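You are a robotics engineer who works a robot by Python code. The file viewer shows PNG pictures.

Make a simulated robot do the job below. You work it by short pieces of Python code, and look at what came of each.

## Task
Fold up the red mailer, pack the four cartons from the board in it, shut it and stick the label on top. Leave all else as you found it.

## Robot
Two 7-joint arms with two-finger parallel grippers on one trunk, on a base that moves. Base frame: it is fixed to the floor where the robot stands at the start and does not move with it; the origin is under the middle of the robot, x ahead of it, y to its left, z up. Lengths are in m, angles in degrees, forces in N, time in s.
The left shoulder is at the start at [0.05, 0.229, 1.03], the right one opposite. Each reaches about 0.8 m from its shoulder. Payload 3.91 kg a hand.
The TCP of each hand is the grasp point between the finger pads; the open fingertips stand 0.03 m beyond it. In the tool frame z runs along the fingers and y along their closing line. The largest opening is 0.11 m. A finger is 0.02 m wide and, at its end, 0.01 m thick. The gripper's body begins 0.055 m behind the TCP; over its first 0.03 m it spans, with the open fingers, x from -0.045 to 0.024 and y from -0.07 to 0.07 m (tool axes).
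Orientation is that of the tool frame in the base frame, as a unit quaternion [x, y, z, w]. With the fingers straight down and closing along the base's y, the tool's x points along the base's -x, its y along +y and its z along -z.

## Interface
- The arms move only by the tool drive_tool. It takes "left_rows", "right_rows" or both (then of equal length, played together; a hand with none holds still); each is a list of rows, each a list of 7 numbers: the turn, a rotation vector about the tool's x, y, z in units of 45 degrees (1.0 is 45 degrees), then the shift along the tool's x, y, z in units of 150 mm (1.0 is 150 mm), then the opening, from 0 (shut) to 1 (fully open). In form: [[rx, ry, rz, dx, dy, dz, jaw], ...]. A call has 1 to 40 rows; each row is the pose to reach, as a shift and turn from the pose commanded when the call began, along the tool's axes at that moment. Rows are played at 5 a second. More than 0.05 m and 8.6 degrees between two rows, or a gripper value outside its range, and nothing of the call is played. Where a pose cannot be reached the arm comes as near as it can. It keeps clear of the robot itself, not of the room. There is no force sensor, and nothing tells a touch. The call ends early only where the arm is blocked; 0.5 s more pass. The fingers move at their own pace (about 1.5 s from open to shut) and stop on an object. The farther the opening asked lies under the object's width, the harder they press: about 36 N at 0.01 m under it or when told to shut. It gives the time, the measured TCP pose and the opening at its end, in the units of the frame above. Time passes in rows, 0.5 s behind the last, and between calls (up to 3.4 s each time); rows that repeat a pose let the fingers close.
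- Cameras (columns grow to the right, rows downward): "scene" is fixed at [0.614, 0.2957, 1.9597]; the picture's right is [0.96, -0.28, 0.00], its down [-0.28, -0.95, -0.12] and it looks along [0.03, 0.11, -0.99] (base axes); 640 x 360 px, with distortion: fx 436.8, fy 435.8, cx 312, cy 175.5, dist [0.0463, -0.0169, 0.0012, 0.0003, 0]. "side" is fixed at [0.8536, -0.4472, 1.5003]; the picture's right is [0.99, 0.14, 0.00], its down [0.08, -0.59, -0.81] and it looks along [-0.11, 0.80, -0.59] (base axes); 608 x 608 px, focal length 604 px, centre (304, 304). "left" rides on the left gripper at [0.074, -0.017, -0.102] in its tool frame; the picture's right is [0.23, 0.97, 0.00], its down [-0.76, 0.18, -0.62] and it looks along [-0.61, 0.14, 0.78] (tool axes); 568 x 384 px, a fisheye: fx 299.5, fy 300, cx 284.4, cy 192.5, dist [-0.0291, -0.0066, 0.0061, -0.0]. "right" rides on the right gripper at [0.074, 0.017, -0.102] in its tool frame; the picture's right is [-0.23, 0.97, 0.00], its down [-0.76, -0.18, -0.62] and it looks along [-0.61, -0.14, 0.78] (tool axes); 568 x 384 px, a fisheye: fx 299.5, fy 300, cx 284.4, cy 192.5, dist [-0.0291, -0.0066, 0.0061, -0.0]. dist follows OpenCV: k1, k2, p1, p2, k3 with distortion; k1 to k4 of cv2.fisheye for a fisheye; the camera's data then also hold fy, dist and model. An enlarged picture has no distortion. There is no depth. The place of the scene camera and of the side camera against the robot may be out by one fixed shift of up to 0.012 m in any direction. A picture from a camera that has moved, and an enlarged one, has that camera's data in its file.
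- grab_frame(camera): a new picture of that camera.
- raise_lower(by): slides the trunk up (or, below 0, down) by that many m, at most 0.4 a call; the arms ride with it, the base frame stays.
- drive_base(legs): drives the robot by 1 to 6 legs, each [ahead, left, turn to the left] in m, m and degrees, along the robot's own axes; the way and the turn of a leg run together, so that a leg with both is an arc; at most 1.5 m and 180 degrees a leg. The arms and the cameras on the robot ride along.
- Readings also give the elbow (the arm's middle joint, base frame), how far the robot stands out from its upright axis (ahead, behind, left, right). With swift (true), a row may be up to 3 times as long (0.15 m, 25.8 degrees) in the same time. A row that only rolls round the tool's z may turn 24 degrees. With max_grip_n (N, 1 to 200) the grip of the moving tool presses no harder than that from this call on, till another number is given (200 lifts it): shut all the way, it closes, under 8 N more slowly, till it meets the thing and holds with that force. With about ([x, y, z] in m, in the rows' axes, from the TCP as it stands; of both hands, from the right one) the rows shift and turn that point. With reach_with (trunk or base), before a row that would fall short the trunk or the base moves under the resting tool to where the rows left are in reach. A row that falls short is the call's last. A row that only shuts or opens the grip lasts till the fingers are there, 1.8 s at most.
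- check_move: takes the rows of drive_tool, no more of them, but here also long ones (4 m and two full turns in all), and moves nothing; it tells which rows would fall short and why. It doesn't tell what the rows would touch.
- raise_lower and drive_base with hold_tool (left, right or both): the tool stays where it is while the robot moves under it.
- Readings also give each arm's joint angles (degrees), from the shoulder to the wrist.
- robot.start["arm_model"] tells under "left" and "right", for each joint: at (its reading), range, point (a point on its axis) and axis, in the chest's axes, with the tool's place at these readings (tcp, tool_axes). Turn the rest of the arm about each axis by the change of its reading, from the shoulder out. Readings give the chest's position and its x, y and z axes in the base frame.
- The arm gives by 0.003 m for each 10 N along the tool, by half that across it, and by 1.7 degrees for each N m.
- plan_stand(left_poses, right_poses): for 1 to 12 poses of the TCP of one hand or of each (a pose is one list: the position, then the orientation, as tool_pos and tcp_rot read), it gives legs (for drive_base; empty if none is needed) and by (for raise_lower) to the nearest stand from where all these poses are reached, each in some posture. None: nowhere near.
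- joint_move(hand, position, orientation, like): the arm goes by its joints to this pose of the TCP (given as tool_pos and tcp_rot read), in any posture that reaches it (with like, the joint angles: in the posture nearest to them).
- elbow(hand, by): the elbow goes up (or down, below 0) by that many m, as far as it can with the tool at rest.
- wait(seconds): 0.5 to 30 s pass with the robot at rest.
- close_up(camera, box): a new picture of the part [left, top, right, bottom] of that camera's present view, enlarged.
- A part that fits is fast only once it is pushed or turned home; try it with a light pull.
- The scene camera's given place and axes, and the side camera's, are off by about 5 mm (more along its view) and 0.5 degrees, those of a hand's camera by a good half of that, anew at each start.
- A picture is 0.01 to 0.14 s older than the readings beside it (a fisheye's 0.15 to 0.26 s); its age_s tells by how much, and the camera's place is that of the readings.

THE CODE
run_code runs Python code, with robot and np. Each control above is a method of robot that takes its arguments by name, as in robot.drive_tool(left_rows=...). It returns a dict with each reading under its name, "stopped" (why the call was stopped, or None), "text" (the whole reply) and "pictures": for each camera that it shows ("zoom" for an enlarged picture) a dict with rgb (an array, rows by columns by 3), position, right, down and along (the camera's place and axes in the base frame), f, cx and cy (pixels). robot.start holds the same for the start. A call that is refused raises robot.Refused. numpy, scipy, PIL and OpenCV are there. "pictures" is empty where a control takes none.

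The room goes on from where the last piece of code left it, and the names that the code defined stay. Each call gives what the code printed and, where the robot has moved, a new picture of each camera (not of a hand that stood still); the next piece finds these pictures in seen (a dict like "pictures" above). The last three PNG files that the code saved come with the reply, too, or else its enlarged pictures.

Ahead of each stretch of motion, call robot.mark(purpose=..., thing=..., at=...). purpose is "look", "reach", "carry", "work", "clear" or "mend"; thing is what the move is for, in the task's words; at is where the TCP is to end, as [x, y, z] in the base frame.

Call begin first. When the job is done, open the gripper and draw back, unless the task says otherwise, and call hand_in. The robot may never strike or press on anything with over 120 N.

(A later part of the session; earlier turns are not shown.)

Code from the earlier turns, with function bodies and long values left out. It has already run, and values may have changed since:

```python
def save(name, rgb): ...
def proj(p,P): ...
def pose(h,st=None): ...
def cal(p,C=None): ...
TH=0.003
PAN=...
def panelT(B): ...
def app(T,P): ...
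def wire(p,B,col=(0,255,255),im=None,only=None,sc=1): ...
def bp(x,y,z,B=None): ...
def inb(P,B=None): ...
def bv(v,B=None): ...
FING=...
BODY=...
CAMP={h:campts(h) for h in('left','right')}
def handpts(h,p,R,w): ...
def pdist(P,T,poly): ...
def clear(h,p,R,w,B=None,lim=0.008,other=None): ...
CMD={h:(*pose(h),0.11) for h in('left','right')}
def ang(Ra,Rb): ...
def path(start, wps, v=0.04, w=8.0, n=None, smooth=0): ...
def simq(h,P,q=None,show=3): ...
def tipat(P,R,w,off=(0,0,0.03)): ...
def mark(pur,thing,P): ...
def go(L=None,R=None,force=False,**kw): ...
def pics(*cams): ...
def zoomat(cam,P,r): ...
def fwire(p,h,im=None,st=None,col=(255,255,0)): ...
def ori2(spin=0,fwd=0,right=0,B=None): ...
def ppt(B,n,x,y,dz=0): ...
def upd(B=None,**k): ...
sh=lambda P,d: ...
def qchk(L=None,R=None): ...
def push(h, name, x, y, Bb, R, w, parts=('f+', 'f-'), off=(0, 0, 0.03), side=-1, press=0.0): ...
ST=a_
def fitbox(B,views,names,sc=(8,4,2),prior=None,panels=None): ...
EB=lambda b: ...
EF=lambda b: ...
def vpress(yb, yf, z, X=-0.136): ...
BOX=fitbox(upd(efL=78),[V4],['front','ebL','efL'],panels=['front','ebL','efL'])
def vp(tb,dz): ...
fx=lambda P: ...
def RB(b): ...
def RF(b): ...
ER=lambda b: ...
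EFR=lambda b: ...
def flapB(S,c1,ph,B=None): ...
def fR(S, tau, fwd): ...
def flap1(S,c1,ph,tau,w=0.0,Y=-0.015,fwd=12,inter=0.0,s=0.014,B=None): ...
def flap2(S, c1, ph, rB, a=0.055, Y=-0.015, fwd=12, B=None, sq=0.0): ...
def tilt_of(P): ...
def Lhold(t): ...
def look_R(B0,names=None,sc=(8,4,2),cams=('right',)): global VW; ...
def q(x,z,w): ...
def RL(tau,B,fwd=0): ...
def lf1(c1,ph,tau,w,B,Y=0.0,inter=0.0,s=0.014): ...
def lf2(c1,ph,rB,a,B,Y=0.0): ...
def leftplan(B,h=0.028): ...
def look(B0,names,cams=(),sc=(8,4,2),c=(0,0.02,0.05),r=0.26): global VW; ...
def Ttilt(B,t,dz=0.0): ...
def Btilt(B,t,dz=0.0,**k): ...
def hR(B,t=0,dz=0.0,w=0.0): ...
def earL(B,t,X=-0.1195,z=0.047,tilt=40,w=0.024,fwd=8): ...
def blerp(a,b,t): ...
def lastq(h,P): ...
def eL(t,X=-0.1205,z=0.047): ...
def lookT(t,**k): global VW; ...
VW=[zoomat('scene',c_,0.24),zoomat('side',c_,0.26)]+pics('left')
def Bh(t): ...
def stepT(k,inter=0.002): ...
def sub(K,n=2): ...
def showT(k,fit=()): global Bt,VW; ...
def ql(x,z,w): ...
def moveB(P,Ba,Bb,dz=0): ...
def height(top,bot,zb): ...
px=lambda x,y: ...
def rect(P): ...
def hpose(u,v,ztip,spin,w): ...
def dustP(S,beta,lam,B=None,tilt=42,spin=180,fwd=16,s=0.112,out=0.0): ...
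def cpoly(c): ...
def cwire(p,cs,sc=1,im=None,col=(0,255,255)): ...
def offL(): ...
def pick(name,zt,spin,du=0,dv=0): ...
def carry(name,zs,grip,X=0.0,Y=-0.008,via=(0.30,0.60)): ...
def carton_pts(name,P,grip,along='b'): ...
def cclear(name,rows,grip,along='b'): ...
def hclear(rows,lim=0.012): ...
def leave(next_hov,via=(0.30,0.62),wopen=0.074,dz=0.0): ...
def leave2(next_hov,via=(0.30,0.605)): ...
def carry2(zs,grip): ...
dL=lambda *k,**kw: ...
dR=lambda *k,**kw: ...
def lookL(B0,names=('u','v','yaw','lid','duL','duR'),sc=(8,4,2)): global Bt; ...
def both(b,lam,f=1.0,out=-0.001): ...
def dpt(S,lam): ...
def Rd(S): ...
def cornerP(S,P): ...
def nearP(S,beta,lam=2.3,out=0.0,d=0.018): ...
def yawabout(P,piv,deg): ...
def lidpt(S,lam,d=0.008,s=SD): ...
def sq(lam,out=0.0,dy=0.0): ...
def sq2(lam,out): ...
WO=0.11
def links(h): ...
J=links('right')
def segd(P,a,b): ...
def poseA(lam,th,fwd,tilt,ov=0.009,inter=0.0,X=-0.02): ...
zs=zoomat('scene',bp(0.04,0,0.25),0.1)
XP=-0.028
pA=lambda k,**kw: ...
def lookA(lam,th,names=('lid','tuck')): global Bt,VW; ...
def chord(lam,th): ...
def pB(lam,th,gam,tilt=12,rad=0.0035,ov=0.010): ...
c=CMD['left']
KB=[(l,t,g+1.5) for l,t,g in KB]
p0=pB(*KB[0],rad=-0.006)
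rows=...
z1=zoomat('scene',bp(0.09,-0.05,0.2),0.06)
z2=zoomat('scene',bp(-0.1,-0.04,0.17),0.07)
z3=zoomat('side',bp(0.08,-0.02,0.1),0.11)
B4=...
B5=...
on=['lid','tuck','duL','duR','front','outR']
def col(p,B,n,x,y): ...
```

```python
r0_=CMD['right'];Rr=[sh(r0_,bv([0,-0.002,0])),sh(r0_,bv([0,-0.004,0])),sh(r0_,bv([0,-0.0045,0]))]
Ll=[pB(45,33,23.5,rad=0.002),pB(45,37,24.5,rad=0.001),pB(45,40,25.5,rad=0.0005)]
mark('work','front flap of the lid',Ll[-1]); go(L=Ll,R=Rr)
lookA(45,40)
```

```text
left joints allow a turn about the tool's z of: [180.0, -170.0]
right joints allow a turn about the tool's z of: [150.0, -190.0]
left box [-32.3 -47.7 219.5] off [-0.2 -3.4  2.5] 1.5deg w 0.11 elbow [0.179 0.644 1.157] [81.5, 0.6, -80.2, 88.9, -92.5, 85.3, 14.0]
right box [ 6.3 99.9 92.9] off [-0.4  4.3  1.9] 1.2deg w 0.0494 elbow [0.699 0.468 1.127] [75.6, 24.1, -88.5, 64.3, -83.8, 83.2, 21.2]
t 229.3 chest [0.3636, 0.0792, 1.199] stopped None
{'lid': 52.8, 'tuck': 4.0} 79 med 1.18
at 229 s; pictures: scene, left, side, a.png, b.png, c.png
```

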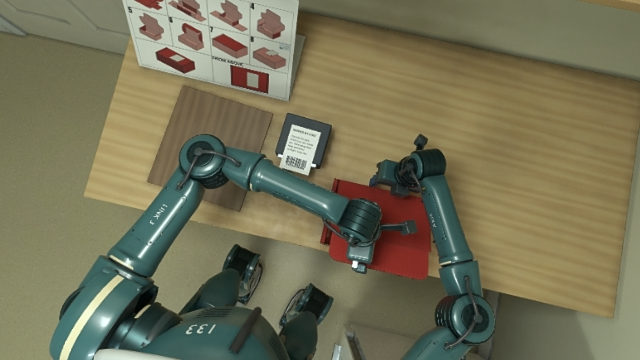

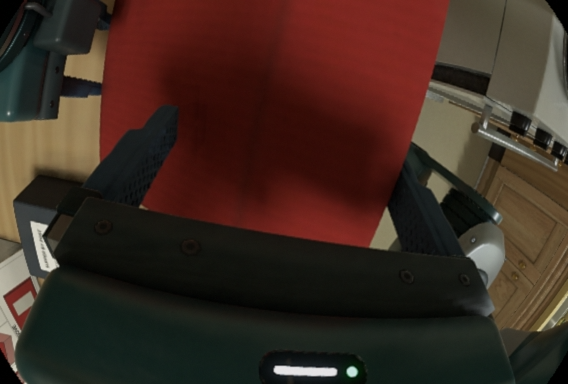

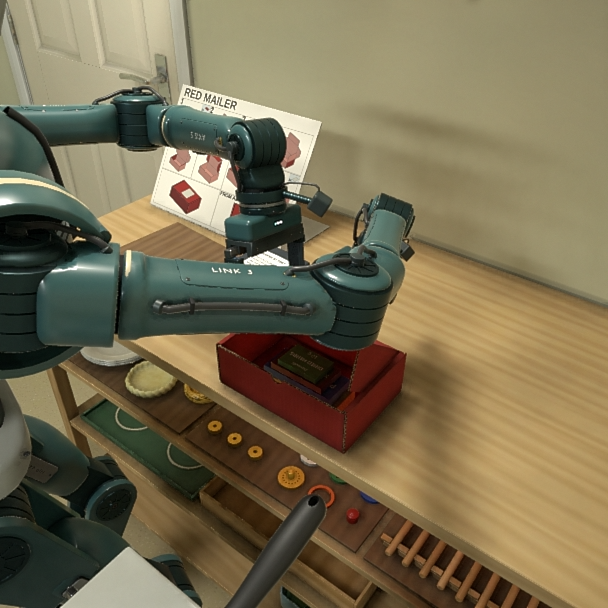

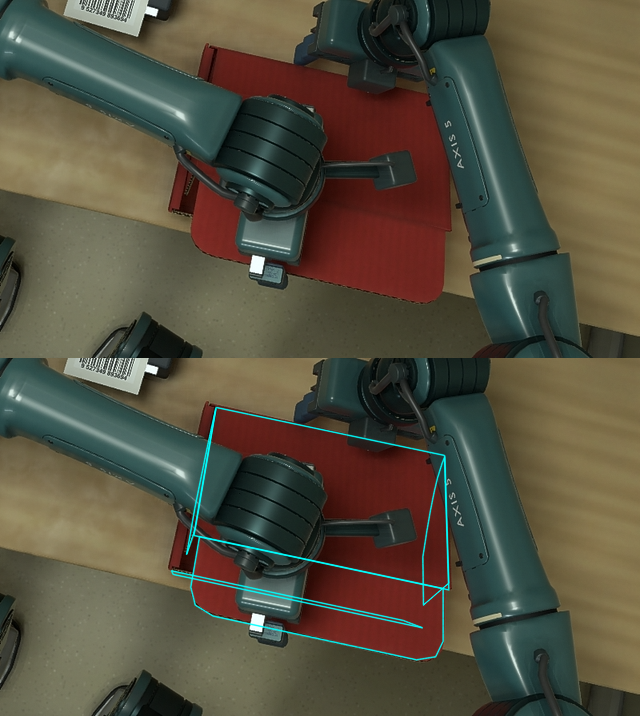

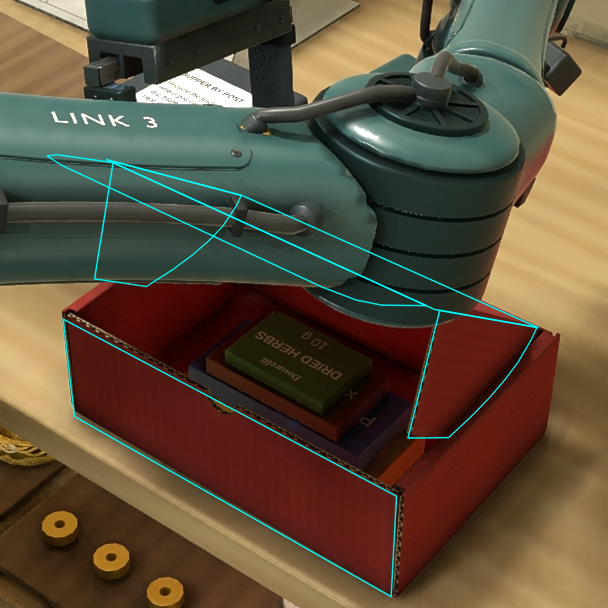

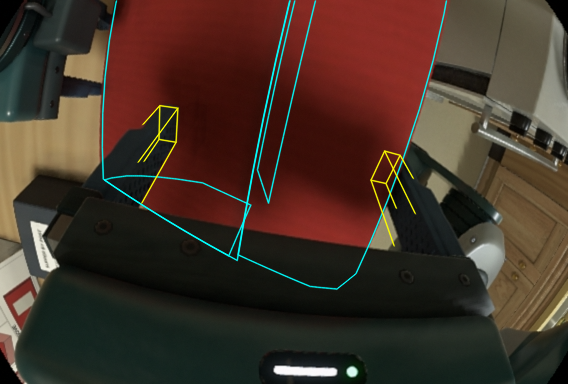

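```python
Bnow=upd(u=0.5425,v=0.6172,yaw=0.0,lid=53.5,tuck=6)
Bnow=fitbox(Bnow,VW[:3],['lid','tuck'],sc=(3,2),panels=['tuck','lid','duR'])
p,R=pose('left');tl=R.T@(ppt(Bnow,'tuck',XP,0.3956)-p);print('edge in tool',np.round(tl*1e3,1))
BOX.update(u=0.5425,v=0.6138,yaw=0.1)
OV=0.021
c=CMD['left'];Pc=c[0]+c[1]@[0,WO/2,0.03-OV];H=ppt(BOX,'lid',XP,0.1623);d=inb(Pc)-inb(H);print('cmd contact',np.round(inb(Pc)*1e3,1),'radius %.1f'%(np.hypot(d[1],d[2])*1e3),'elev %.1f'%np.degrees(np.arctan2(d[2],-d[1])))
def pC(lam,th,tilt,rad=0.002,gap=0.003,ov=None):
    ov=OV if ov is None else ov;B=upd(lid=lam,tuck=th);d,el=chord(lam,th);T=panelT(B)['lid']
    for gam in np.arange(5,45,0.25):
        P=poseA(lam,th,gam-el,tilt,ov=ov,X=XP);HP=handpts('left',*P)
        if min(pdist(HP[k],T,PAN['lid'][3]).min() for k in('f-','body'))>gap and app(np.linalg.inv(T),HP['f-'])[:,2].max()<0: break
    return sh(P,d*rad),gam-el
KC=[(58,5,11,.008),(65,5,10,.008),(72,5,8,.008),(79,5,6,.008),(85,6,5,.008),(87.5,12,4,.007),(87,22,4,.004),(86,30,4,.002),(80,42,4,.002),(73,56,4,.002),(65,71,5,.002),(57,84,6,.002),(53,95,7,.002),(53.5,104.5,7,.002)]
PC=[]
for k in KC:
    P,f=pC(*k);PC.append(P)
    print(k,'fwd %.0f'%f,np.round(inb(P[0])*1e3),{a:b for a,b in clear('left',*P,B=upd(lid=k[0],tuck=k[1]),lim=0.012,other=CMD['right']).items() if a not in('f+:tuck',)},round(segd(handpts('left',*P)['cam'],J[3],J[5])*1e3),round(segd(handpts('left',*P)['cam'],J[1],J[3])*1e3))
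print(qchk(PC)); simq('left',PC,show=2)
```

```text
{'lid': 52.8, 'tuck': 7.3} 66 med 2.26
edge in tool [ 2.6 54.9 11. ]
cmd contact [-30.5 -99.5 215.8] radius 225.8 elev 36.2
(58, 5, 11, 0.008) fwd -15 [-30. -55. 192.] {'f-:lid': 3.5} 48 165
(65, 5, 10, 0.008) fwd -8 [-30. -68. 175.] {'f-:lid': 3.6} 51 143
(72, 5, 8, 0.008) fwd -1 [-29. -78. 155.] {'f-:lid': 3.3} 58 126
(79, 5, 6, 0.008) fwd 6 [-29. -85. 135.] {'f-:lid': 3.6} 71 120
(85, 6, 5, 0.008) fwd 13 [-29. -90. 117.] {'f-:lid': 3.6} 88 124
(87.5, 12, 4, 0.007) fwd 19 [-29. -93. 105.] {'f-:lid': 3.8} 101 131
(87, 22, 4, 0.004) fwd 25 [-29. -96. 100.] {'f-:lid': 3.7} 112 135
(86, 30, 4, 0.002) fwd 29 [-29. -97.  97.] {'f-:lid': 3.4} 118 137
(80, 42, 4, 0.002) fwd 29 [-29. -92. 109.] {'f-:lid': 3.8} 108 128
(73, 56, 4, 0.002) fwd 29 [-29. -82. 121.] {'f-:lid': 3.8} 96 122
(65, 71, 5, 0.002) fwd 27 [-29. -67. 133.] {'f-:lid': 3.9} 82 117
(57, 84, 6, 0.002) fwd 22 [-29. -49. 143.] {'f-:lid': 4.1} 66 120
(53, 95, 7, 0.002) fwd 18 [-29. -33. 143.] {'f+:front': 11.7, 'f-:lid': 4.0, 'hands': 38.4} 57 133
(53.5, 104.5, 7, 0.002) fwd 17 [-29. -22. 135.] {'f+:front': 7.0, 'f-:lid': 4.1, 'body:lid': 4.5, 'body:tuck': 3.1, 'hands': 33.6} 56 144
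(True, '')
left 0 [ 78   0 -81  86 -91  84  12] err 0mm 0 elbow [0.18 0.64 1.14]
left 2 [  79   -4  -90   92 -103   83   22] err 0mm 0 elbow [0.2  0.63 1.14]
left 4 [  80  -11 -100   93 -114   85   32] err 0mm 0 elbow [0.23 0.62 1.14]
left 6 [  81  -17 -107   92 -122   89   40] err 0mm 0 elbow [0.26 0.6  1.15]
left 8 [  82  -18 -107   93 -123   91   41] err 0mm 0 elbow [0.26 0.6  1.15]
left 10 [  85  -13 -104   94 -121   90   36] err 0mm 0 elbow [0.25 0.61 1.17]
left 12 [  84   -6  -99   92 -115   84   27] err 0mm 0 elbow [0.21 0.63 1.17]
left 13 [  84   -6  -99   90 -115   82   24] err 0mm 0 elbow [0.21 0.63 1.16]
at 229 s; pictures: scene, side
```

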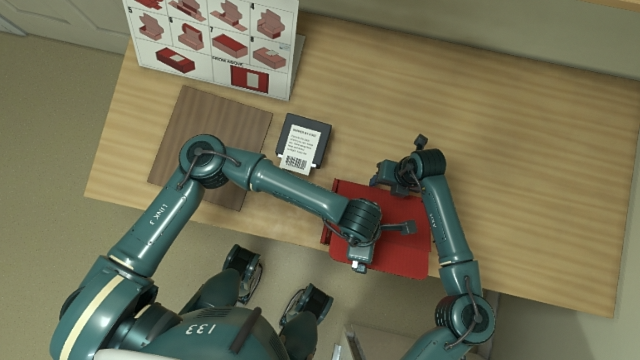

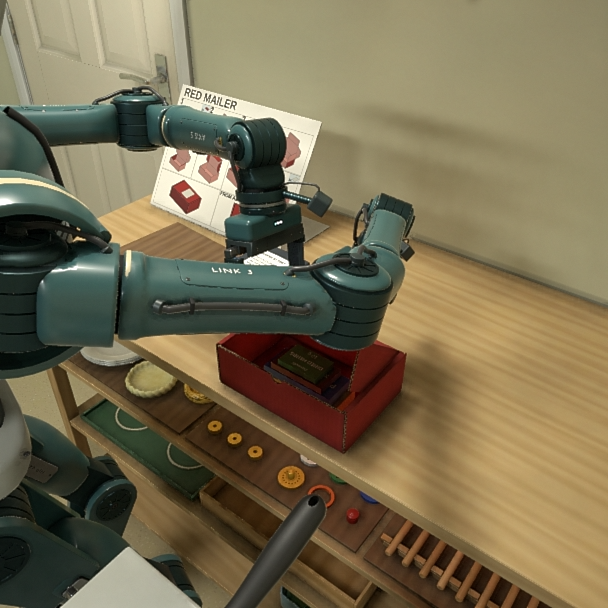

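```python
OV=0.020
KC=[(56,5,13,.0078,.011),(61,5,13,.008,.007),(67,5,13,.008,.004),(73,5,12,.008,.003),(79,5,12,.008,.003),(84,6,12,.008,.003),(87,10,12,.0075,.003),(87.5,17,12,.006,.003),(87,24,12,.004,.003),(86,31,12,.002,.003)]
rows=[pC(*k)[0] for k in KC]
print([round(ang(a[1],b[1]),1) for a,b in zip([CMD['left']]+rows,rows)],[round(segd(handpts('left',*P)['cam'],J[3],J[5])*1e3) for P in rows])
mark('work','front flap of the lid',rows[-1]); go(L=rows)
lookA(86,31)
```

```text
[np.float64(5.2), np.float64(3.0), np.float64(4.3), np.float64(5.6), np.float64(6.0), np.float64(5.8), np.float64(5.5), np.float64(5.2), np.float64(3.9), np.float64(3.2)] [59, 58, 61, 67, 79, 92, 104, 114, 121, 126]
left joints allow a turn about the tool's z of: [220.0, -150.0]
left box [ -29.4 -102.1   98.2] off [ 0.7 -5.4  0.9] 1.1deg w 0.11 elbow [0.244 0.605 1.134] [78.6, -14.2, -108.4, 98.8, -132.5, 87.5, 43.4]
right box [ 6.9 98.8 93.4] off [1.3 2.6 2.4] 1.0deg w 0.0494 elbow [0.699 0.468 1.127] [75.6, 24.2, -88.6, 64.4, -83.7, 83.4, 21.3]
t 231.8 chest [0.363, 0.0795, 1.1998] stopped None
{'lid': 91.8, 'tuck': 7.9} 89 med 2.93
at 232 s; pictures: scene, left, side, a.png, b.png, c.png
```

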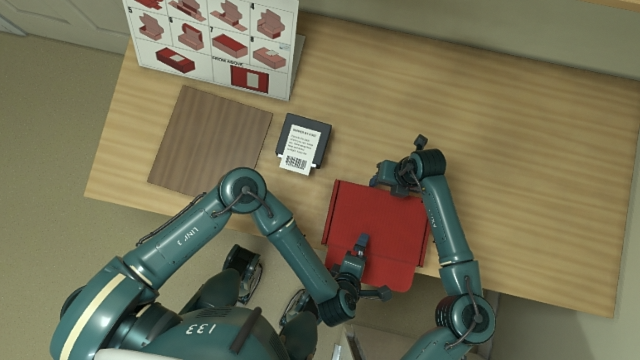

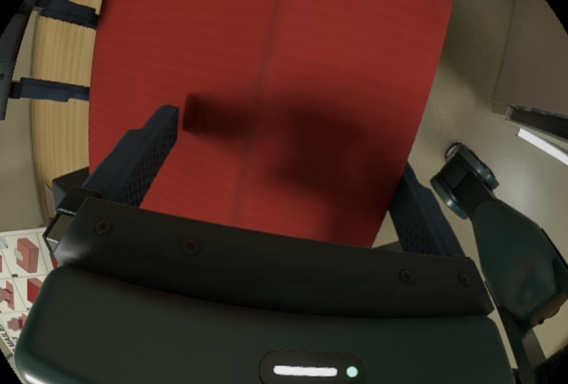

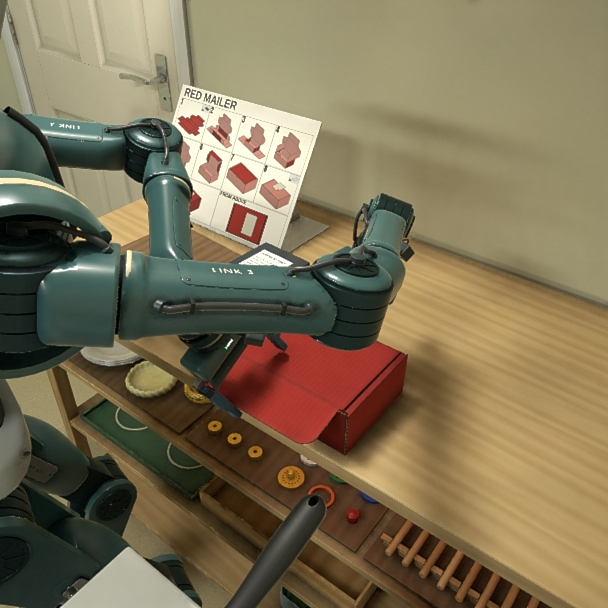

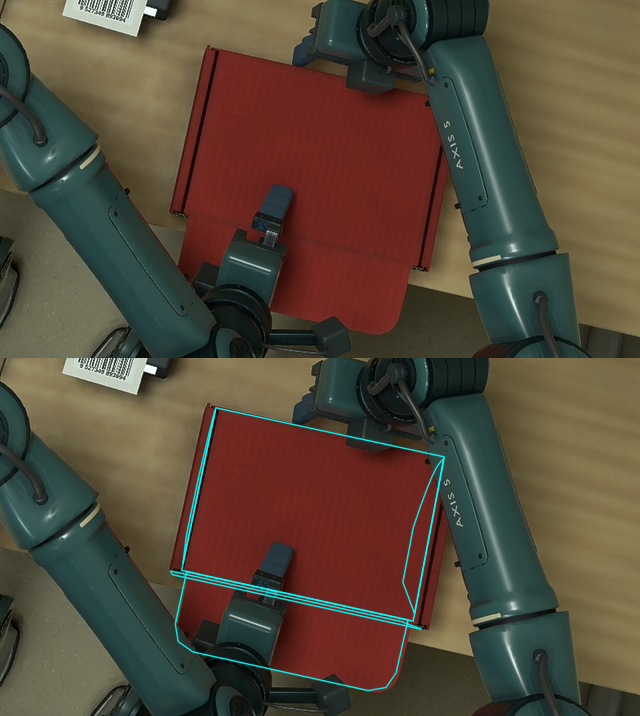

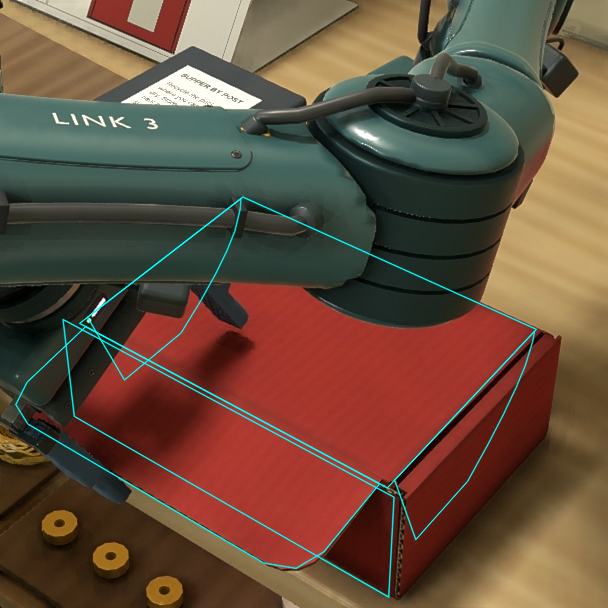

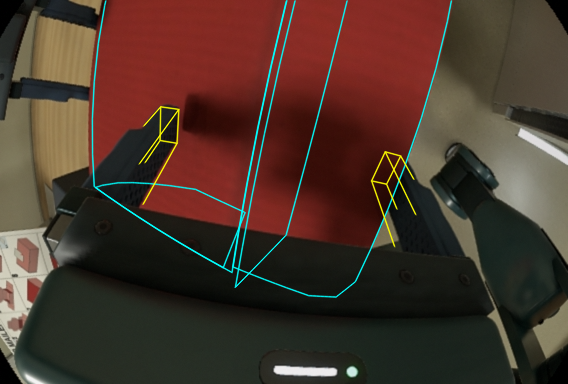

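```python
import inspect
print(PAN['lid'],PAN['tuck'],PAN['front'],PAN['duL'])
print(FING.min(0),FING.max(0),BODY.min(0),BODY.max(0),CAMP['left'].min(0),CAMP['left'].max(0))
print({k:v for k,v in ST.items() if k not in('pictures','text')})
VW=[zoomat('scene',bp(0,-0.02,0.1),0.2),zoomat('side',bp(0,0,0.1),0.22)]+pics('left','right')
save('a.png',VW[0]['rgb']);save('b.png',VW[1]['rgb']);save('c.png',np.hstack([VW[2]['rgb'],VW[3]['rgb']]))
```

```text
('back', (0, 162.3), (1, 0), [(-112.2, 162.3), (112.2, 162.3), (112.2, 321.5), (-112.2, 321.5)]) ('lid', (0, 321.5), (1, 0), [(-107.2, 321.5), (107.2, 321.5), (107.2, 373), (101, 389), (85, 395.6), (-85, 395.6), (-101, 389), (-107.2, 373)]) ('base', (0, -81.5), (-1, 0), [(-120.2, -162.3), (120.2, -162.3), (120.2, -81.5), (-120.2, -81.5)]) ('lid', (-112.2, 0), (0, 1), [(-112.2, 164.5), (-120, 165.5), (-135, 172), (-146, 181), (-158, 194), (-170, 210), (-183.8, 232), (-183.8, 288.5), (-112.2, 314.5)])
[-0.013 -0.002 -0.057] [0.013 0.016 0.03 ] [-0.052 -0.058 -0.235] [ 0.052  0.058 -0.055] [ 0.035  -0.0384 -0.145 ] [ 0.1071  0.0002 -0.0926]
{'stopped': None, 'clock': 231.8, 'left_tool_pos': [0.6943, 0.2078, 0.8982], 'left_tcp_rot': [0.929, -0.261, 0.158, -0.211], 'left_gripper_width': 0.11, 'left_joint angles': [78.6, -14.2, -108.4, 98.8, -132.5, 87.5, 43.4], 'left_elbow': [0.5014, 0.4171, 1.1341], 'right_tool_pos': [0.8211, 0.3679, 0.8934], 'right_tcp_rot': [0.844, 0.516, -0.129, -0.061], 'right_gripper_width': 0.0494, 'right_joint angles': [75.6, 24.2, -88.6, 64.4, -83.7, 83.4, 21.3], 'right_elbow': [0.8372, 0.0817, 1.1271], "left joints allow a turn about the tool's z of": [220.0, -150.0], 'trunk travel left (down, up)': [-0.418, 0.085], 'robot x, y, heading': [0.3636, 0.0792, 45.7], 'stands out': [0.65, 0.295, 0.295, 0.401],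 'chest position': [0.363, 0.0795, 1.1998], 'chest axes': [[0.6986, 0.7155, 0.0], [-0.7155, 0.6986, -0.0001], [-0.0001, 0.0001, 1.0]]}
at 232 s; pictures: a.png, b.png, c.png
```

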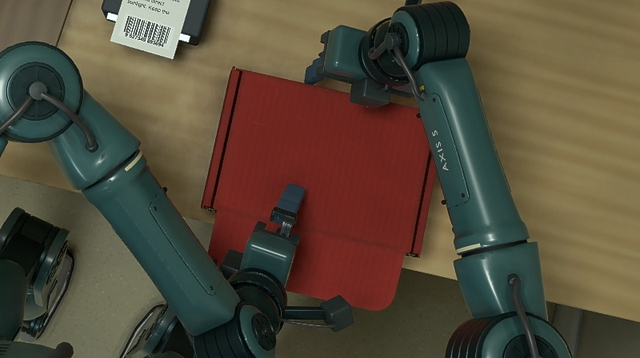

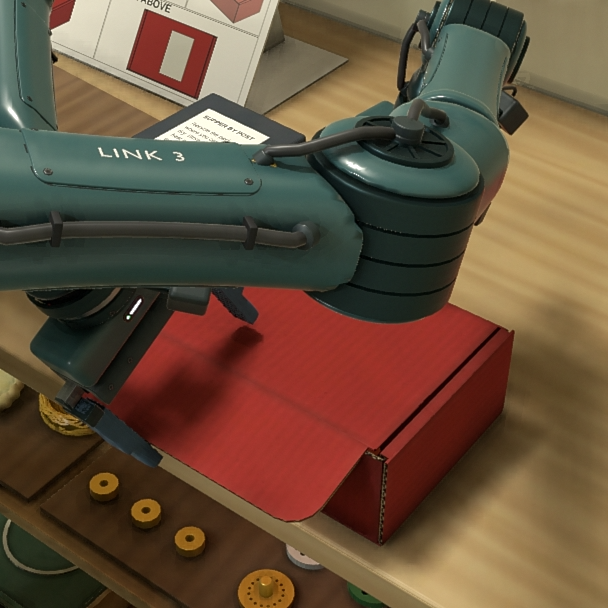

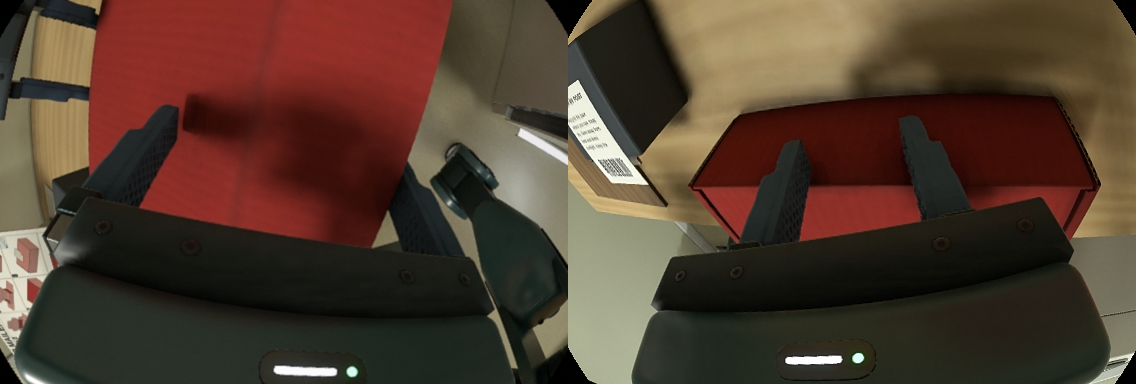

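```python
BOX.update(v=0.6160,lid=90.5,tuck=8,yaw=0.0)
def tips(P):
    p,R,w=P
    return [np.round(inb(p+R@np.array([0,s*w/2,0.03]))*1e3,1) for s in(1,-1)]
print(tips(CMD['left']),tips((*pose('left'),0.11)))
for n,y in(('lid',0.1623),('lid',0.3215),('tuck',0.3956)): print(n,np.round(inb(ppt(BOX,n,XP,y))*1e3,1))
print('TH',TH,'front top',np.round(inb(ppt(BOX,'front',XP,-0.1623))*1e3,1))
def rest_lam(phi,B=None):
    # lid angle at which the flap, phi below the level, lies on the front wall's outer top edge
    E=ppt(BOX,'front',XP,-0.1623,-TH/2)
    for lam in np.arange(92,50,-0.05):
        th=phi+90-lam;T=panelT(upd(lid=lam,tuck=th))['tuck']
        if (E-T[:3,3])@T[:3,2]>=TH/2: return lam,th
def pF(lam,th,r,gap=0.004,tilt=12):
    B=upd(lid=lam,tuck=th);T=panelT(B)['lid']
    for fw in np.arange(-8,50,0.25):
        R=ori2(90,fw,tilt);P=push('left','tuck',XP,0.3215+r,B,R,WO,parts=('f+',),off=(0,WO/2,0.03))
        HP=handpts('left',*P);Q=app(np.linalg.inv(T),HP['f-'])
        if Q[:,2].max()<-TH/2-gap: return P,fw
for phi in(5,15,30,45,55,62,70):
    lam,th=rest_lam(phi);P,fw=pF(lam,th,0.060)
    print(phi,round(lam,1),round(th,1),fw,tips(P),clear('left',*P,B=upd(lid=lam,tuck=th),lim=0.006))
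```

```text
[array([ -23.6, -132.5,   44.7]), array([-23.8, -36.7,  98.7])] [array([ -23. , -138.9,   46.3]), array([-22.8, -42.1,  98.4])]
lid [-28.   82.6  82.3]
lid [-28.  -76.6  83.1]
tuck [ -28.  -150.    73.2]
TH 0.003 front top [-28.  -82.2  82.3]
5 90.1 4.9 4.25 [array([ -28. , -136.7,   83.6]), array([-28. , -27. ,  91.7])] {'f+:tuck': -0.0, 'f-:lid': 4.4}
15 89.6 15.4 9.5 [array([ -28. , -135.6,   74.5]), array([-28. , -27.1,  92.7])] {'f+:tuck': -0.0, 'f-:lid': 4.4}
30 88.7 31.3 17.0 [array([ -28. , -130.6,   61.9]), array([-28. , -25.4,  94.1])] {'f+:tuck': 0.0, 'f-:lid': 4.4}
45 87.5 47.5 23.5 [array([ -28. , -121.7,   52.2]), array([-28. , -20.8,  96.1])] {'f+:tuck': 0.0, 'f-:lid': 4.4}
55 86.0 59.0 26.5 [array([ -28. , -113.8,   48.9]), array([-28. , -15.4,  98. ])] {'f+:tuck': 0.0, 'f-:lid': 4.2}
62 84.3 67.7 27.5 [array([ -28. , -107.3,   49.3]), array([-28. ,  -9.7, 100.1])] {'f+:tuck': 0.0, 'f-:lid': 4.0}
70 79.6 80.4 25.75 [array([-28. , -97.6,  58.3]), array([-28. ,   1.4, 106.1])] {'f+:tuck': 0.0, 'f-:lid': 4.4}
at 232 s; pictures: none, as the robot has not moved
```

```python
def pBt(Y,z,fw,tilt=12,X=XP): return tipat(bp(X,Y,z),ori2(90,fw,tilt),WO,(0,-WO/2,0.03))
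wp=[pBt(-0.050,0.095,27,X=-0.025),pBt(-0.052,0.089,12),pBt(-0.052,0.0885,-5),pBt(-0.028,0.0885,-5)]
L1=path(CMD['left'],wp,v=0.012,w=5,smooth=1)
JR=links('right')
for P in L1:
    HP=handpts('left',*P)
    print(tips(P),clear('left',*P,lim=0.008,other=CMD['right']),round(segd(HP['cam'],JR[3],JR[5])*1e3),round(segd(HP['body'],JR[3],JR[5])*1e3))
print(qchk(L1));q=simq('left',L1)
```

```text
[array([ -24.8, -145.3,   45.8]), array([-24.9, -47.2,  95.5])] {'f+:tuck': 7.7} 131 180
[array([ -26. , -152.2,   51.8]), array([-26. , -50.2,  92.9])] {'f-:lid': 6.5} 125 174
[array([ -27. , -156. ,   58.7]), array([-27. , -50.9,  90.9])] {'f-:lid': 4.5} 119 168
[array([ -27.6, -158.7,   66.5]), array([-27.6, -51.2,  89.6])] {'f-:lid': 3.1} 112 161
[array([ -28. , -160.6,   74.9]), array([-28. , -51.5,  88.6])] {'f-:lid': 2.1} 106 154
[array([ -28. , -161.3,   84.1]), array([-28. , -51.4,  88.4])] {'f-:lid': 1.9} 99 147
[array([ -28. , -158.9,   93.5]), array([-28. , -49. ,  88.4])] {'f-:lid': 1.5} 92 140
[array([ -28. , -149.4,   98.1]), array([-28. , -39.8,  88.5])] {'f-:lid': 1.2} 86 133
[array([ -28. , -137.6,   98.1]), array([-28. , -28. ,  88.5])] {'f-:lid': 1.2} 81 129
(True, '')
left 0 [  78  -14 -108  100 -132   87   44] err 0mm 0 elbow [0.24 0.61 1.13]
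left 3 [  77   -7 -101  100 -122   81   36] err 0mm 0 elbow [0.21 0.62 1.13]
left 6 [  75   -2  -93   96 -108   77   25] err 0mm 0 elbow [0.19 0.63 1.12]
left 8 [  74    0  -91   93 -105   76   20] err 0mm 0 elbow [0.18 0.63 1.12]
at 232 s; pictures: scene, side
```

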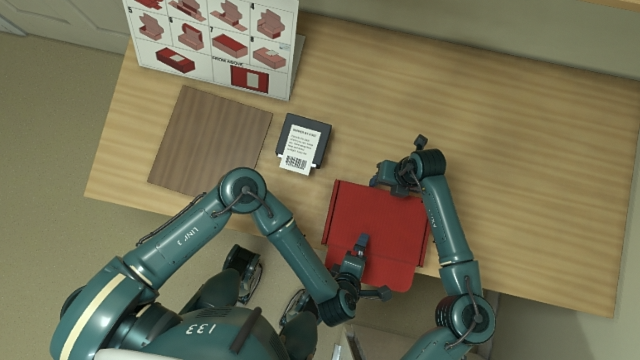

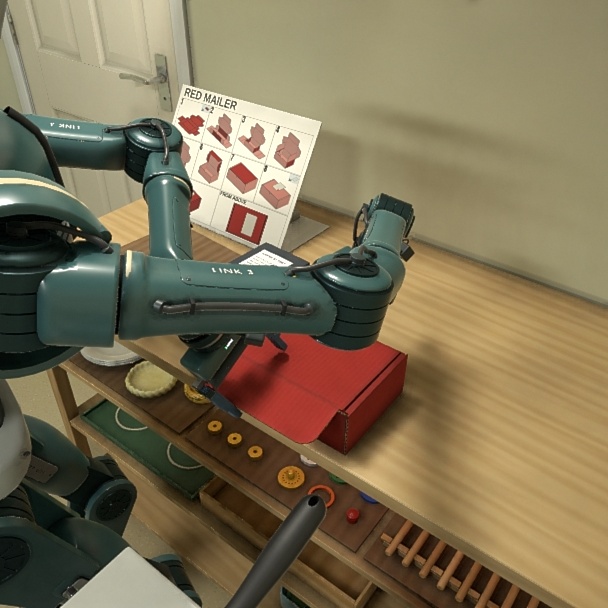

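```python
mark('mend',"mailer's front flap",L1[-1]);go(L=L1)
VW=[zoomat('scene',bp(0,-0.02,0.1),0.2),zoomat('side',bp(0,-0.03,0.08),0.19)]+pics('left','right')
Bt=fitbox(upd(lid=89.5,tuck=5),VW[:3],['u','v','yaw','lid','tuck'],sc=(6,3,2))
on=['lid','tuck','front','outR','outL','back']
save('a.png',np.vstack([VW[0]['rgb'],wire(VW[0],Bt,only=on)])); save('b.png',np.hstack([VW[1]['rgb'],wire(VW[1],Bt,only=on)])); save('c.png',fwire(VW[2],'left',wire(VW[2],Bt,only=on)))
```

```text
left joints allow a turn about the tool's z of: [190.0, -180.0]
left box [-34.1 -80.5 123.7] off [ 0.1 -0.2  1.2] 0.2deg w 0.1089 elbow [0.177 0.635 1.114] [74.3, -0.3, -91.3, 92.9, -105.1, 76.3, 19.9]
right box [ 5.8 94.8 90.9] off [ 0.4  0.7 -0.1] 0.5deg w 0.0494 elbow [0.701 0.467 1.129] [75.4, 24.2, -88.7, 64.5, -83.5, 83.9, 21.1]
t 234.0 chest [0.3628, 0.0793, 1.1998] stopped None
{'u': 0.5464, 'v': 0.6097, 'yaw': 0.3, 'lid': 88.7, 'tuck': 0.9} 229 med 2.21
at 234 s; pictures: scene, right, left, side, a.png, b.png, c.png
```

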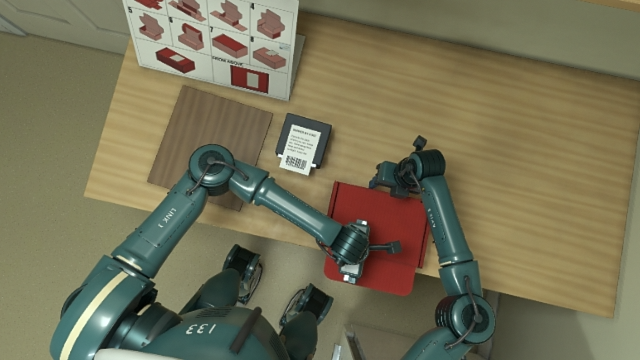

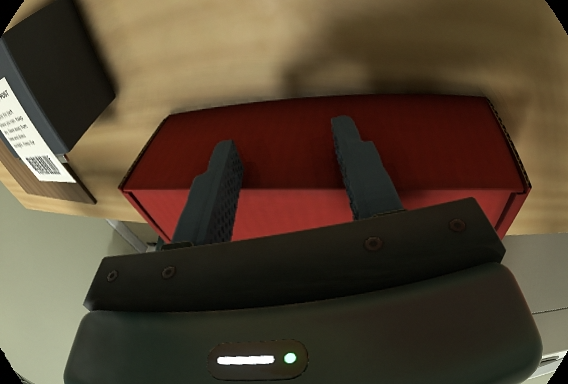

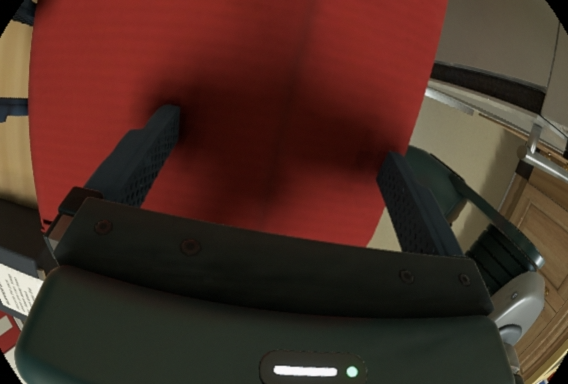

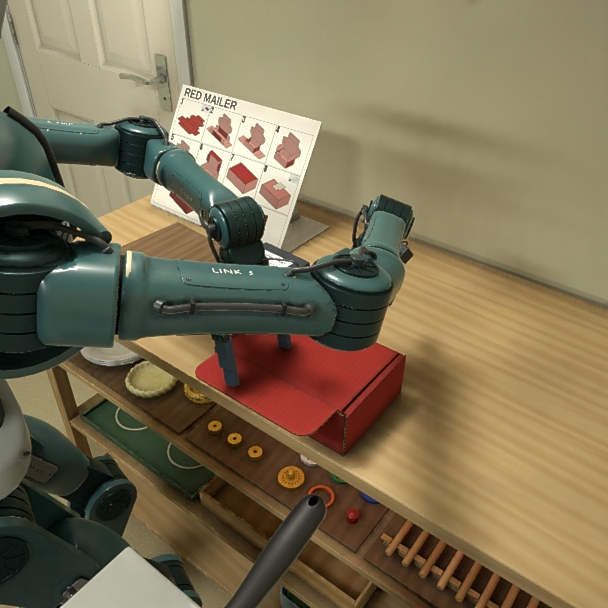

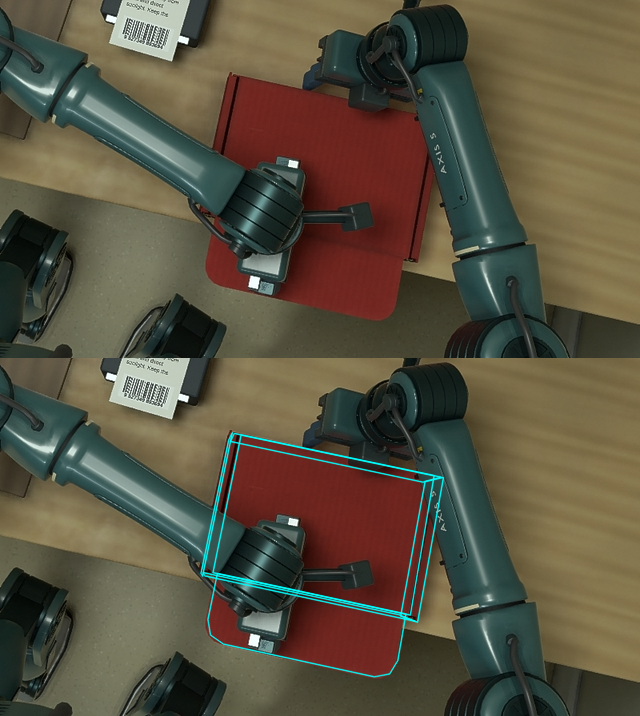

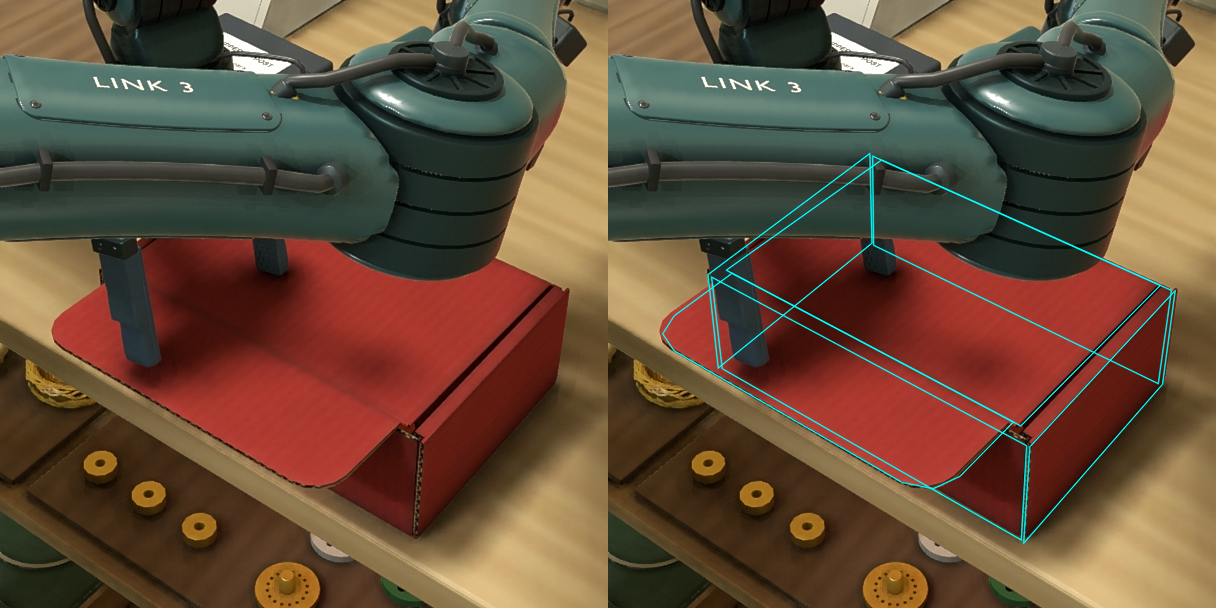

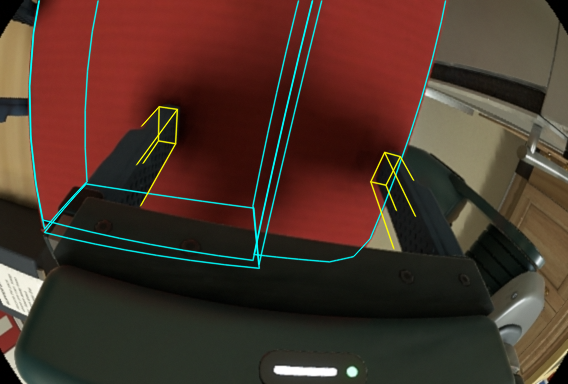

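```python
BOX.update(u=0.5430,v=0.6100,yaw=0.1,lid=88.7,tuck=1)
wp=[]
for phi,r in((2,0.057),(15,0.059),(30,0.061),(45,0.063),(54,0.064),(62,0.065)):
    lam,th=rest_lam(phi);P,fw=pF(lam,th,r,gap=0.004);wp.append(P);print(phi,round(lam,1),round(th,1),fw,tips(P))
L2=path(CMD['left'],wp,v=0.007,w=3.2)
print(len(L2),qchk(L2));q=simq('left',L2,show=4)
mark('work',"mailer's front flap",L2[-1]);go(L=L2)
VW=[zoomat('scene',bp(0,-0.02,0.1),0.2),zoomat('side',bp(0,-0.03,0.08),0.19)]+pics('left','right')
Bt=fitbox(upd(lid=lam,tuck=th),VW[:3],['v','yaw','lid','tuck'],sc=(6,3,2))
save('a.png',np.vstack([VW[0]['rgb'],wire(VW[0],Bt,only=on)])); save('b.png',np.hstack([VW[1]['rgb'],wire(VW[1],Bt,only=on)])); save('c.png',fwire(VW[2],'left',wire(VW[2],Bt,only=on)))
```

```text
2 90.2 1.8 2.5 [array([ -28. , -133.6,   86.6]), array([-28. , -23.7,  91.4])]
15 89.6 15.4 9.25 [array([ -28. , -134.6,   74.8]), array([-28. , -26. ,  92.4])]
30 88.7 31.3 17.25 [array([ -28. , -131.4,   61.5]), array([-28. , -26.4,  94.1])]
45 87.5 47.5 24.75 [array([ -28. , -123.9,   50.2]), array([-28. , -24. ,  96.2])]
54 86.2 57.8 28.25 [array([ -28. , -117.1,   45.8]), array([-28. , -20.2,  97.9])]
62 84.3 67.7 30.5 [array([ -28. , -109.7,   44.9]), array([-28. , -15. , 100.8])]
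12 (True, '')
left 0 [  75   -1  -93   94 -108   77   22] err 0mm 0 elbow [0.18 0.63 1.12]
left 4 [  77   -5  -99   98 -119   79   32] err 0mm 0 elbow [0.2  0.63 1.13]
left 8 [  78   -9 -105   99 -128   84   39] err 0mm 0 elbow [0.22 0.62 1.13]
left 11 [  80  -12 -109   99 -134   87   42] err 0mm 0 elbow [0.24 0.61 1.14]
left joints allow a turn about the tool's z of: [230.0, -150.0]
left box [-33.7 -81.6 100.6] off [ 0.5 -4.3  2.5] 1.1deg w 0.1092 elbow [0.237 0.614 1.137] [79.4, -12.0, -108.4, 99.2, -133.4, 86.5, 41.9]
right box [  4.4 100.5  91.3] off [-0.7  0.4  0.3] 0.5deg w 0.0494 elbow [0.701 0.467 1.129] [75.5, 24.2, -88.7, 64.4, -83.5, 83.8, 21.2]
t 236.7 chest [0.3627, 0.0793, 1.1998] stopped None
{'v': 0.6135, 'yaw': -0.3, 'lid': 90.3, 'tuck': 45.7} 332 med 3.09
at 237 s; pictures: scene, left, side, a.png, b.png, c.png
```

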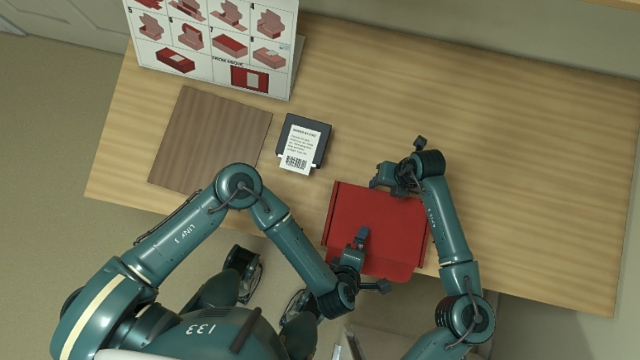

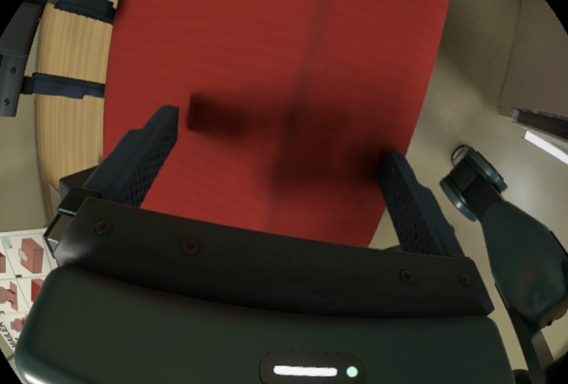

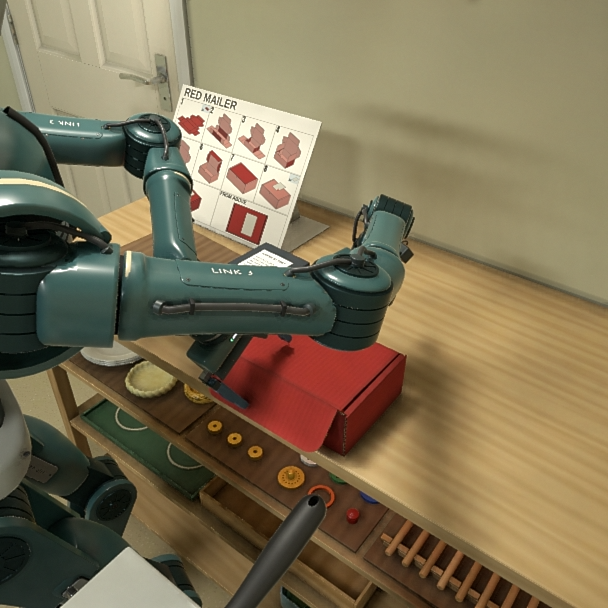

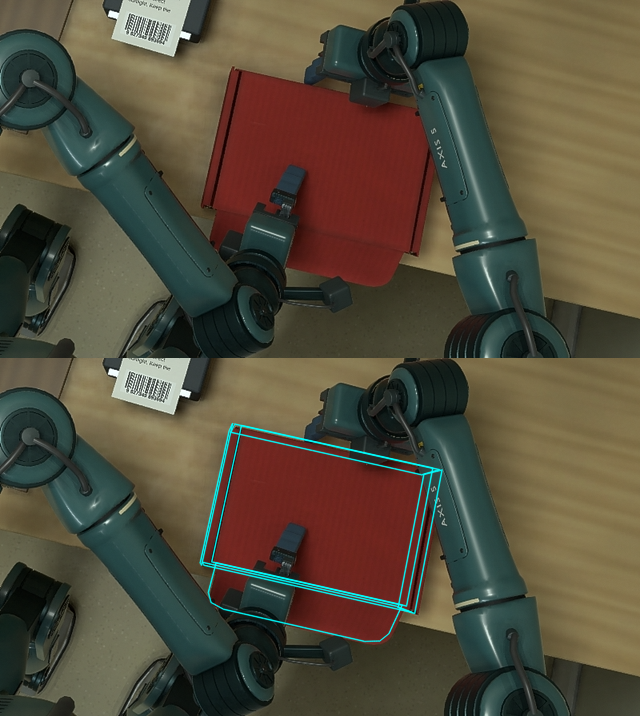

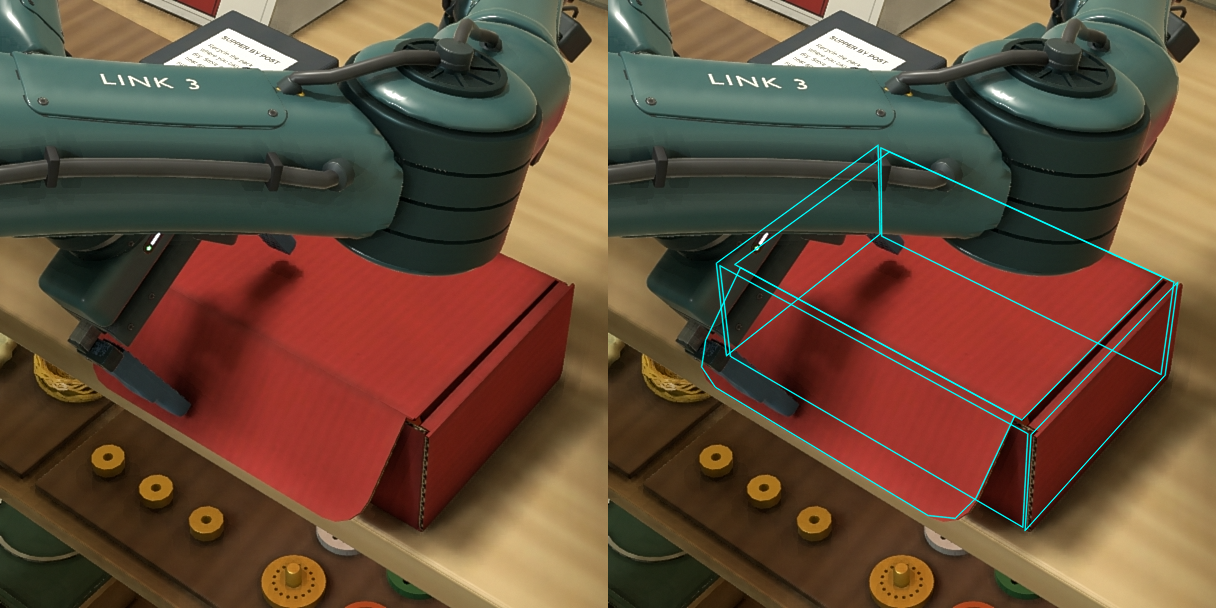

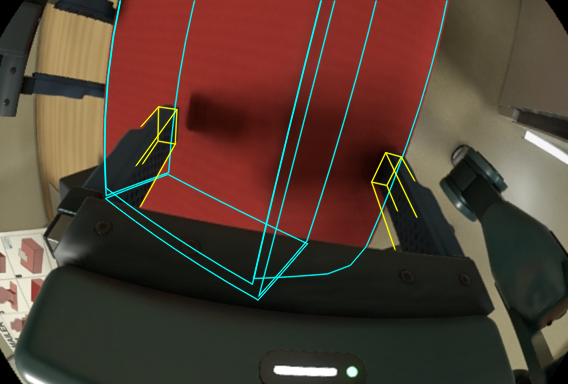

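```python
z1=zoomat('side',bp(0.11,-0.085,0.06),0.055);z2=zoomat('scene',bp(0.11,-0.085,0.08),0.06);z3=zoomat('scene',bp(-0.11,-0.085,0.08),0.06)
save('a.png',np.hstack([z1['rgb'],wire(z1,Bt,only=on)]));save('b.png',np.vstack([z2['rgb'],z3['rgb']]))
print(tips((*pose('left'),0.11)),tips(CMD['left']))
```

```text
[array([ -27.6, -115. ,   48. ]), array([-27. , -19.3, 102.2])] [array([ -28. , -109.7,   44.9]), array([-28. , -15. , 100.8])]
at 237 s; pictures: a.png, b.png
```

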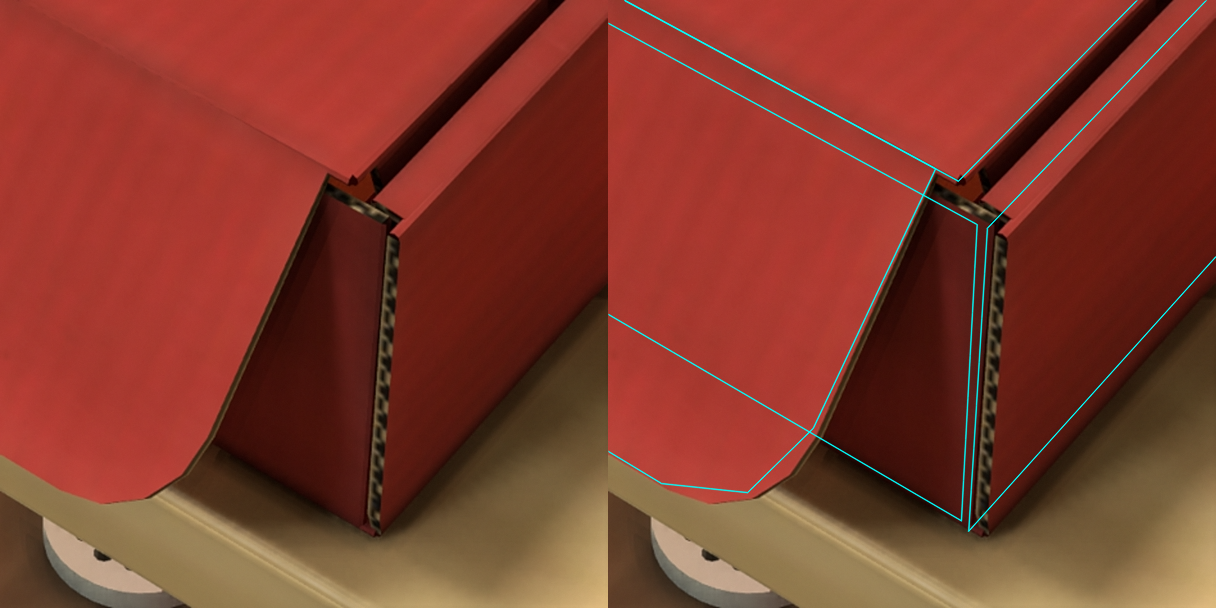

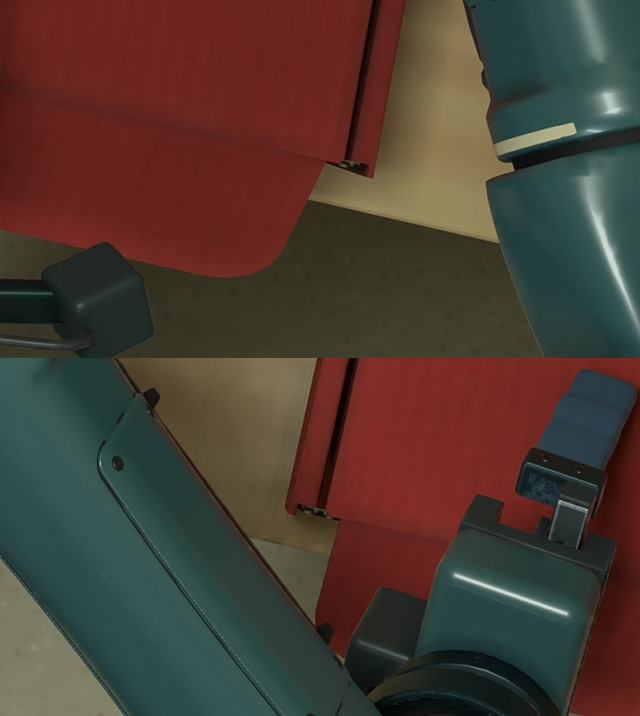

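```python
def pAt(Y,z,fw,tilt=12,X=XP): return tipat(bp(X,Y,z),ori2(90,fw,tilt),WO,(0,WO/2,0.03))
wp=[pAt(-0.126,0.043,28),pAt(-0.143,0.0425,25.3)]
L3=path(CMD['left'],wp,v=0.007,w=3.2)
print([tips(P) for P in L3],qchk(L3))
mark('work',"mailer's front flap",L3[-1]);go(L=L3)
def lookT(lam,th,names=('v','yaw','lid','tuck')):
    global VW,Bt
    VW=[zoomat('scene',bp(0,-0.02,0.1),0.2),zoomat('side',bp(0.02,-0.03,0.08),0.17)]+pics('left','right')
    Bt=upd(lid=lam,tuck=th)
    if names: Bt=fitbox(Bt,VW[:3],list(names),sc=(6,3,2))
    save('a.png',np.vstack([VW[0]['rgb'],wire(VW[0],Bt,only=on)])); save('b.png',np.hstack([VW[1]['rgb'],wire(VW[1],Bt,only=on)])); save('c.png',fwire(VW[2],'left',wire(VW[2],Bt,only=on)))
    print('tips',tips((*pose('left'),0.11)),'flap edge',np.round(inb(ppt(Bt,'tuck',XP,0.3956))*1e3,1))
lookT(89,25)
```

```text
[[array([ -28. , -116.3,   44.1]), array([-28. , -20.6,  98.3])], [array([ -28. , -122.9,   43.4]), array([-28. , -26.2,  95.8])], [array([ -28. , -129.6,   42.9]), array([-28. , -32. ,  93.6])], [array([ -28. , -136.3,   42.7]), array([-28. , -37.7,  91.5])], [array([ -28. , -143. ,   42.5]), array([-28. , -43.6,  89.5])]] (True, '')
left joints allow a turn about the tool's z of: [230.0, -150.0]
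left box [ -34.9 -104.6   92.2] off [-0.6  1.2 -0.3] 0.3deg w 0.1091 elbow [0.241 0.608 1.128] [77.3, -12.9, -107.6, 99.6, -131.8, 86.5, 43.0]
right box [  5.  100.4  90.1] off [-0.1  0.3 -0.9] 0.4deg w 0.0494 elbow [0.701 0.467 1.129] [75.4, 24.3, -88.7, 64.5, -83.5, 83.9, 21.2]
t 238.1 chest [0.3629, 0.0797, 1.1998] stopped None
{'v': 0.6123, 'yaw': -0.3, 'lid': 94.6, 'tuck': 3.2} 326 med 4.2
tips [array([ -28.8, -142. ,   42.2]), array([-28.4, -42.4,  89. ])] flap edge [ -29.1 -147.3   62.8]
at 238 s; pictures: scene, left, side, a.png, b.png, c.png
```

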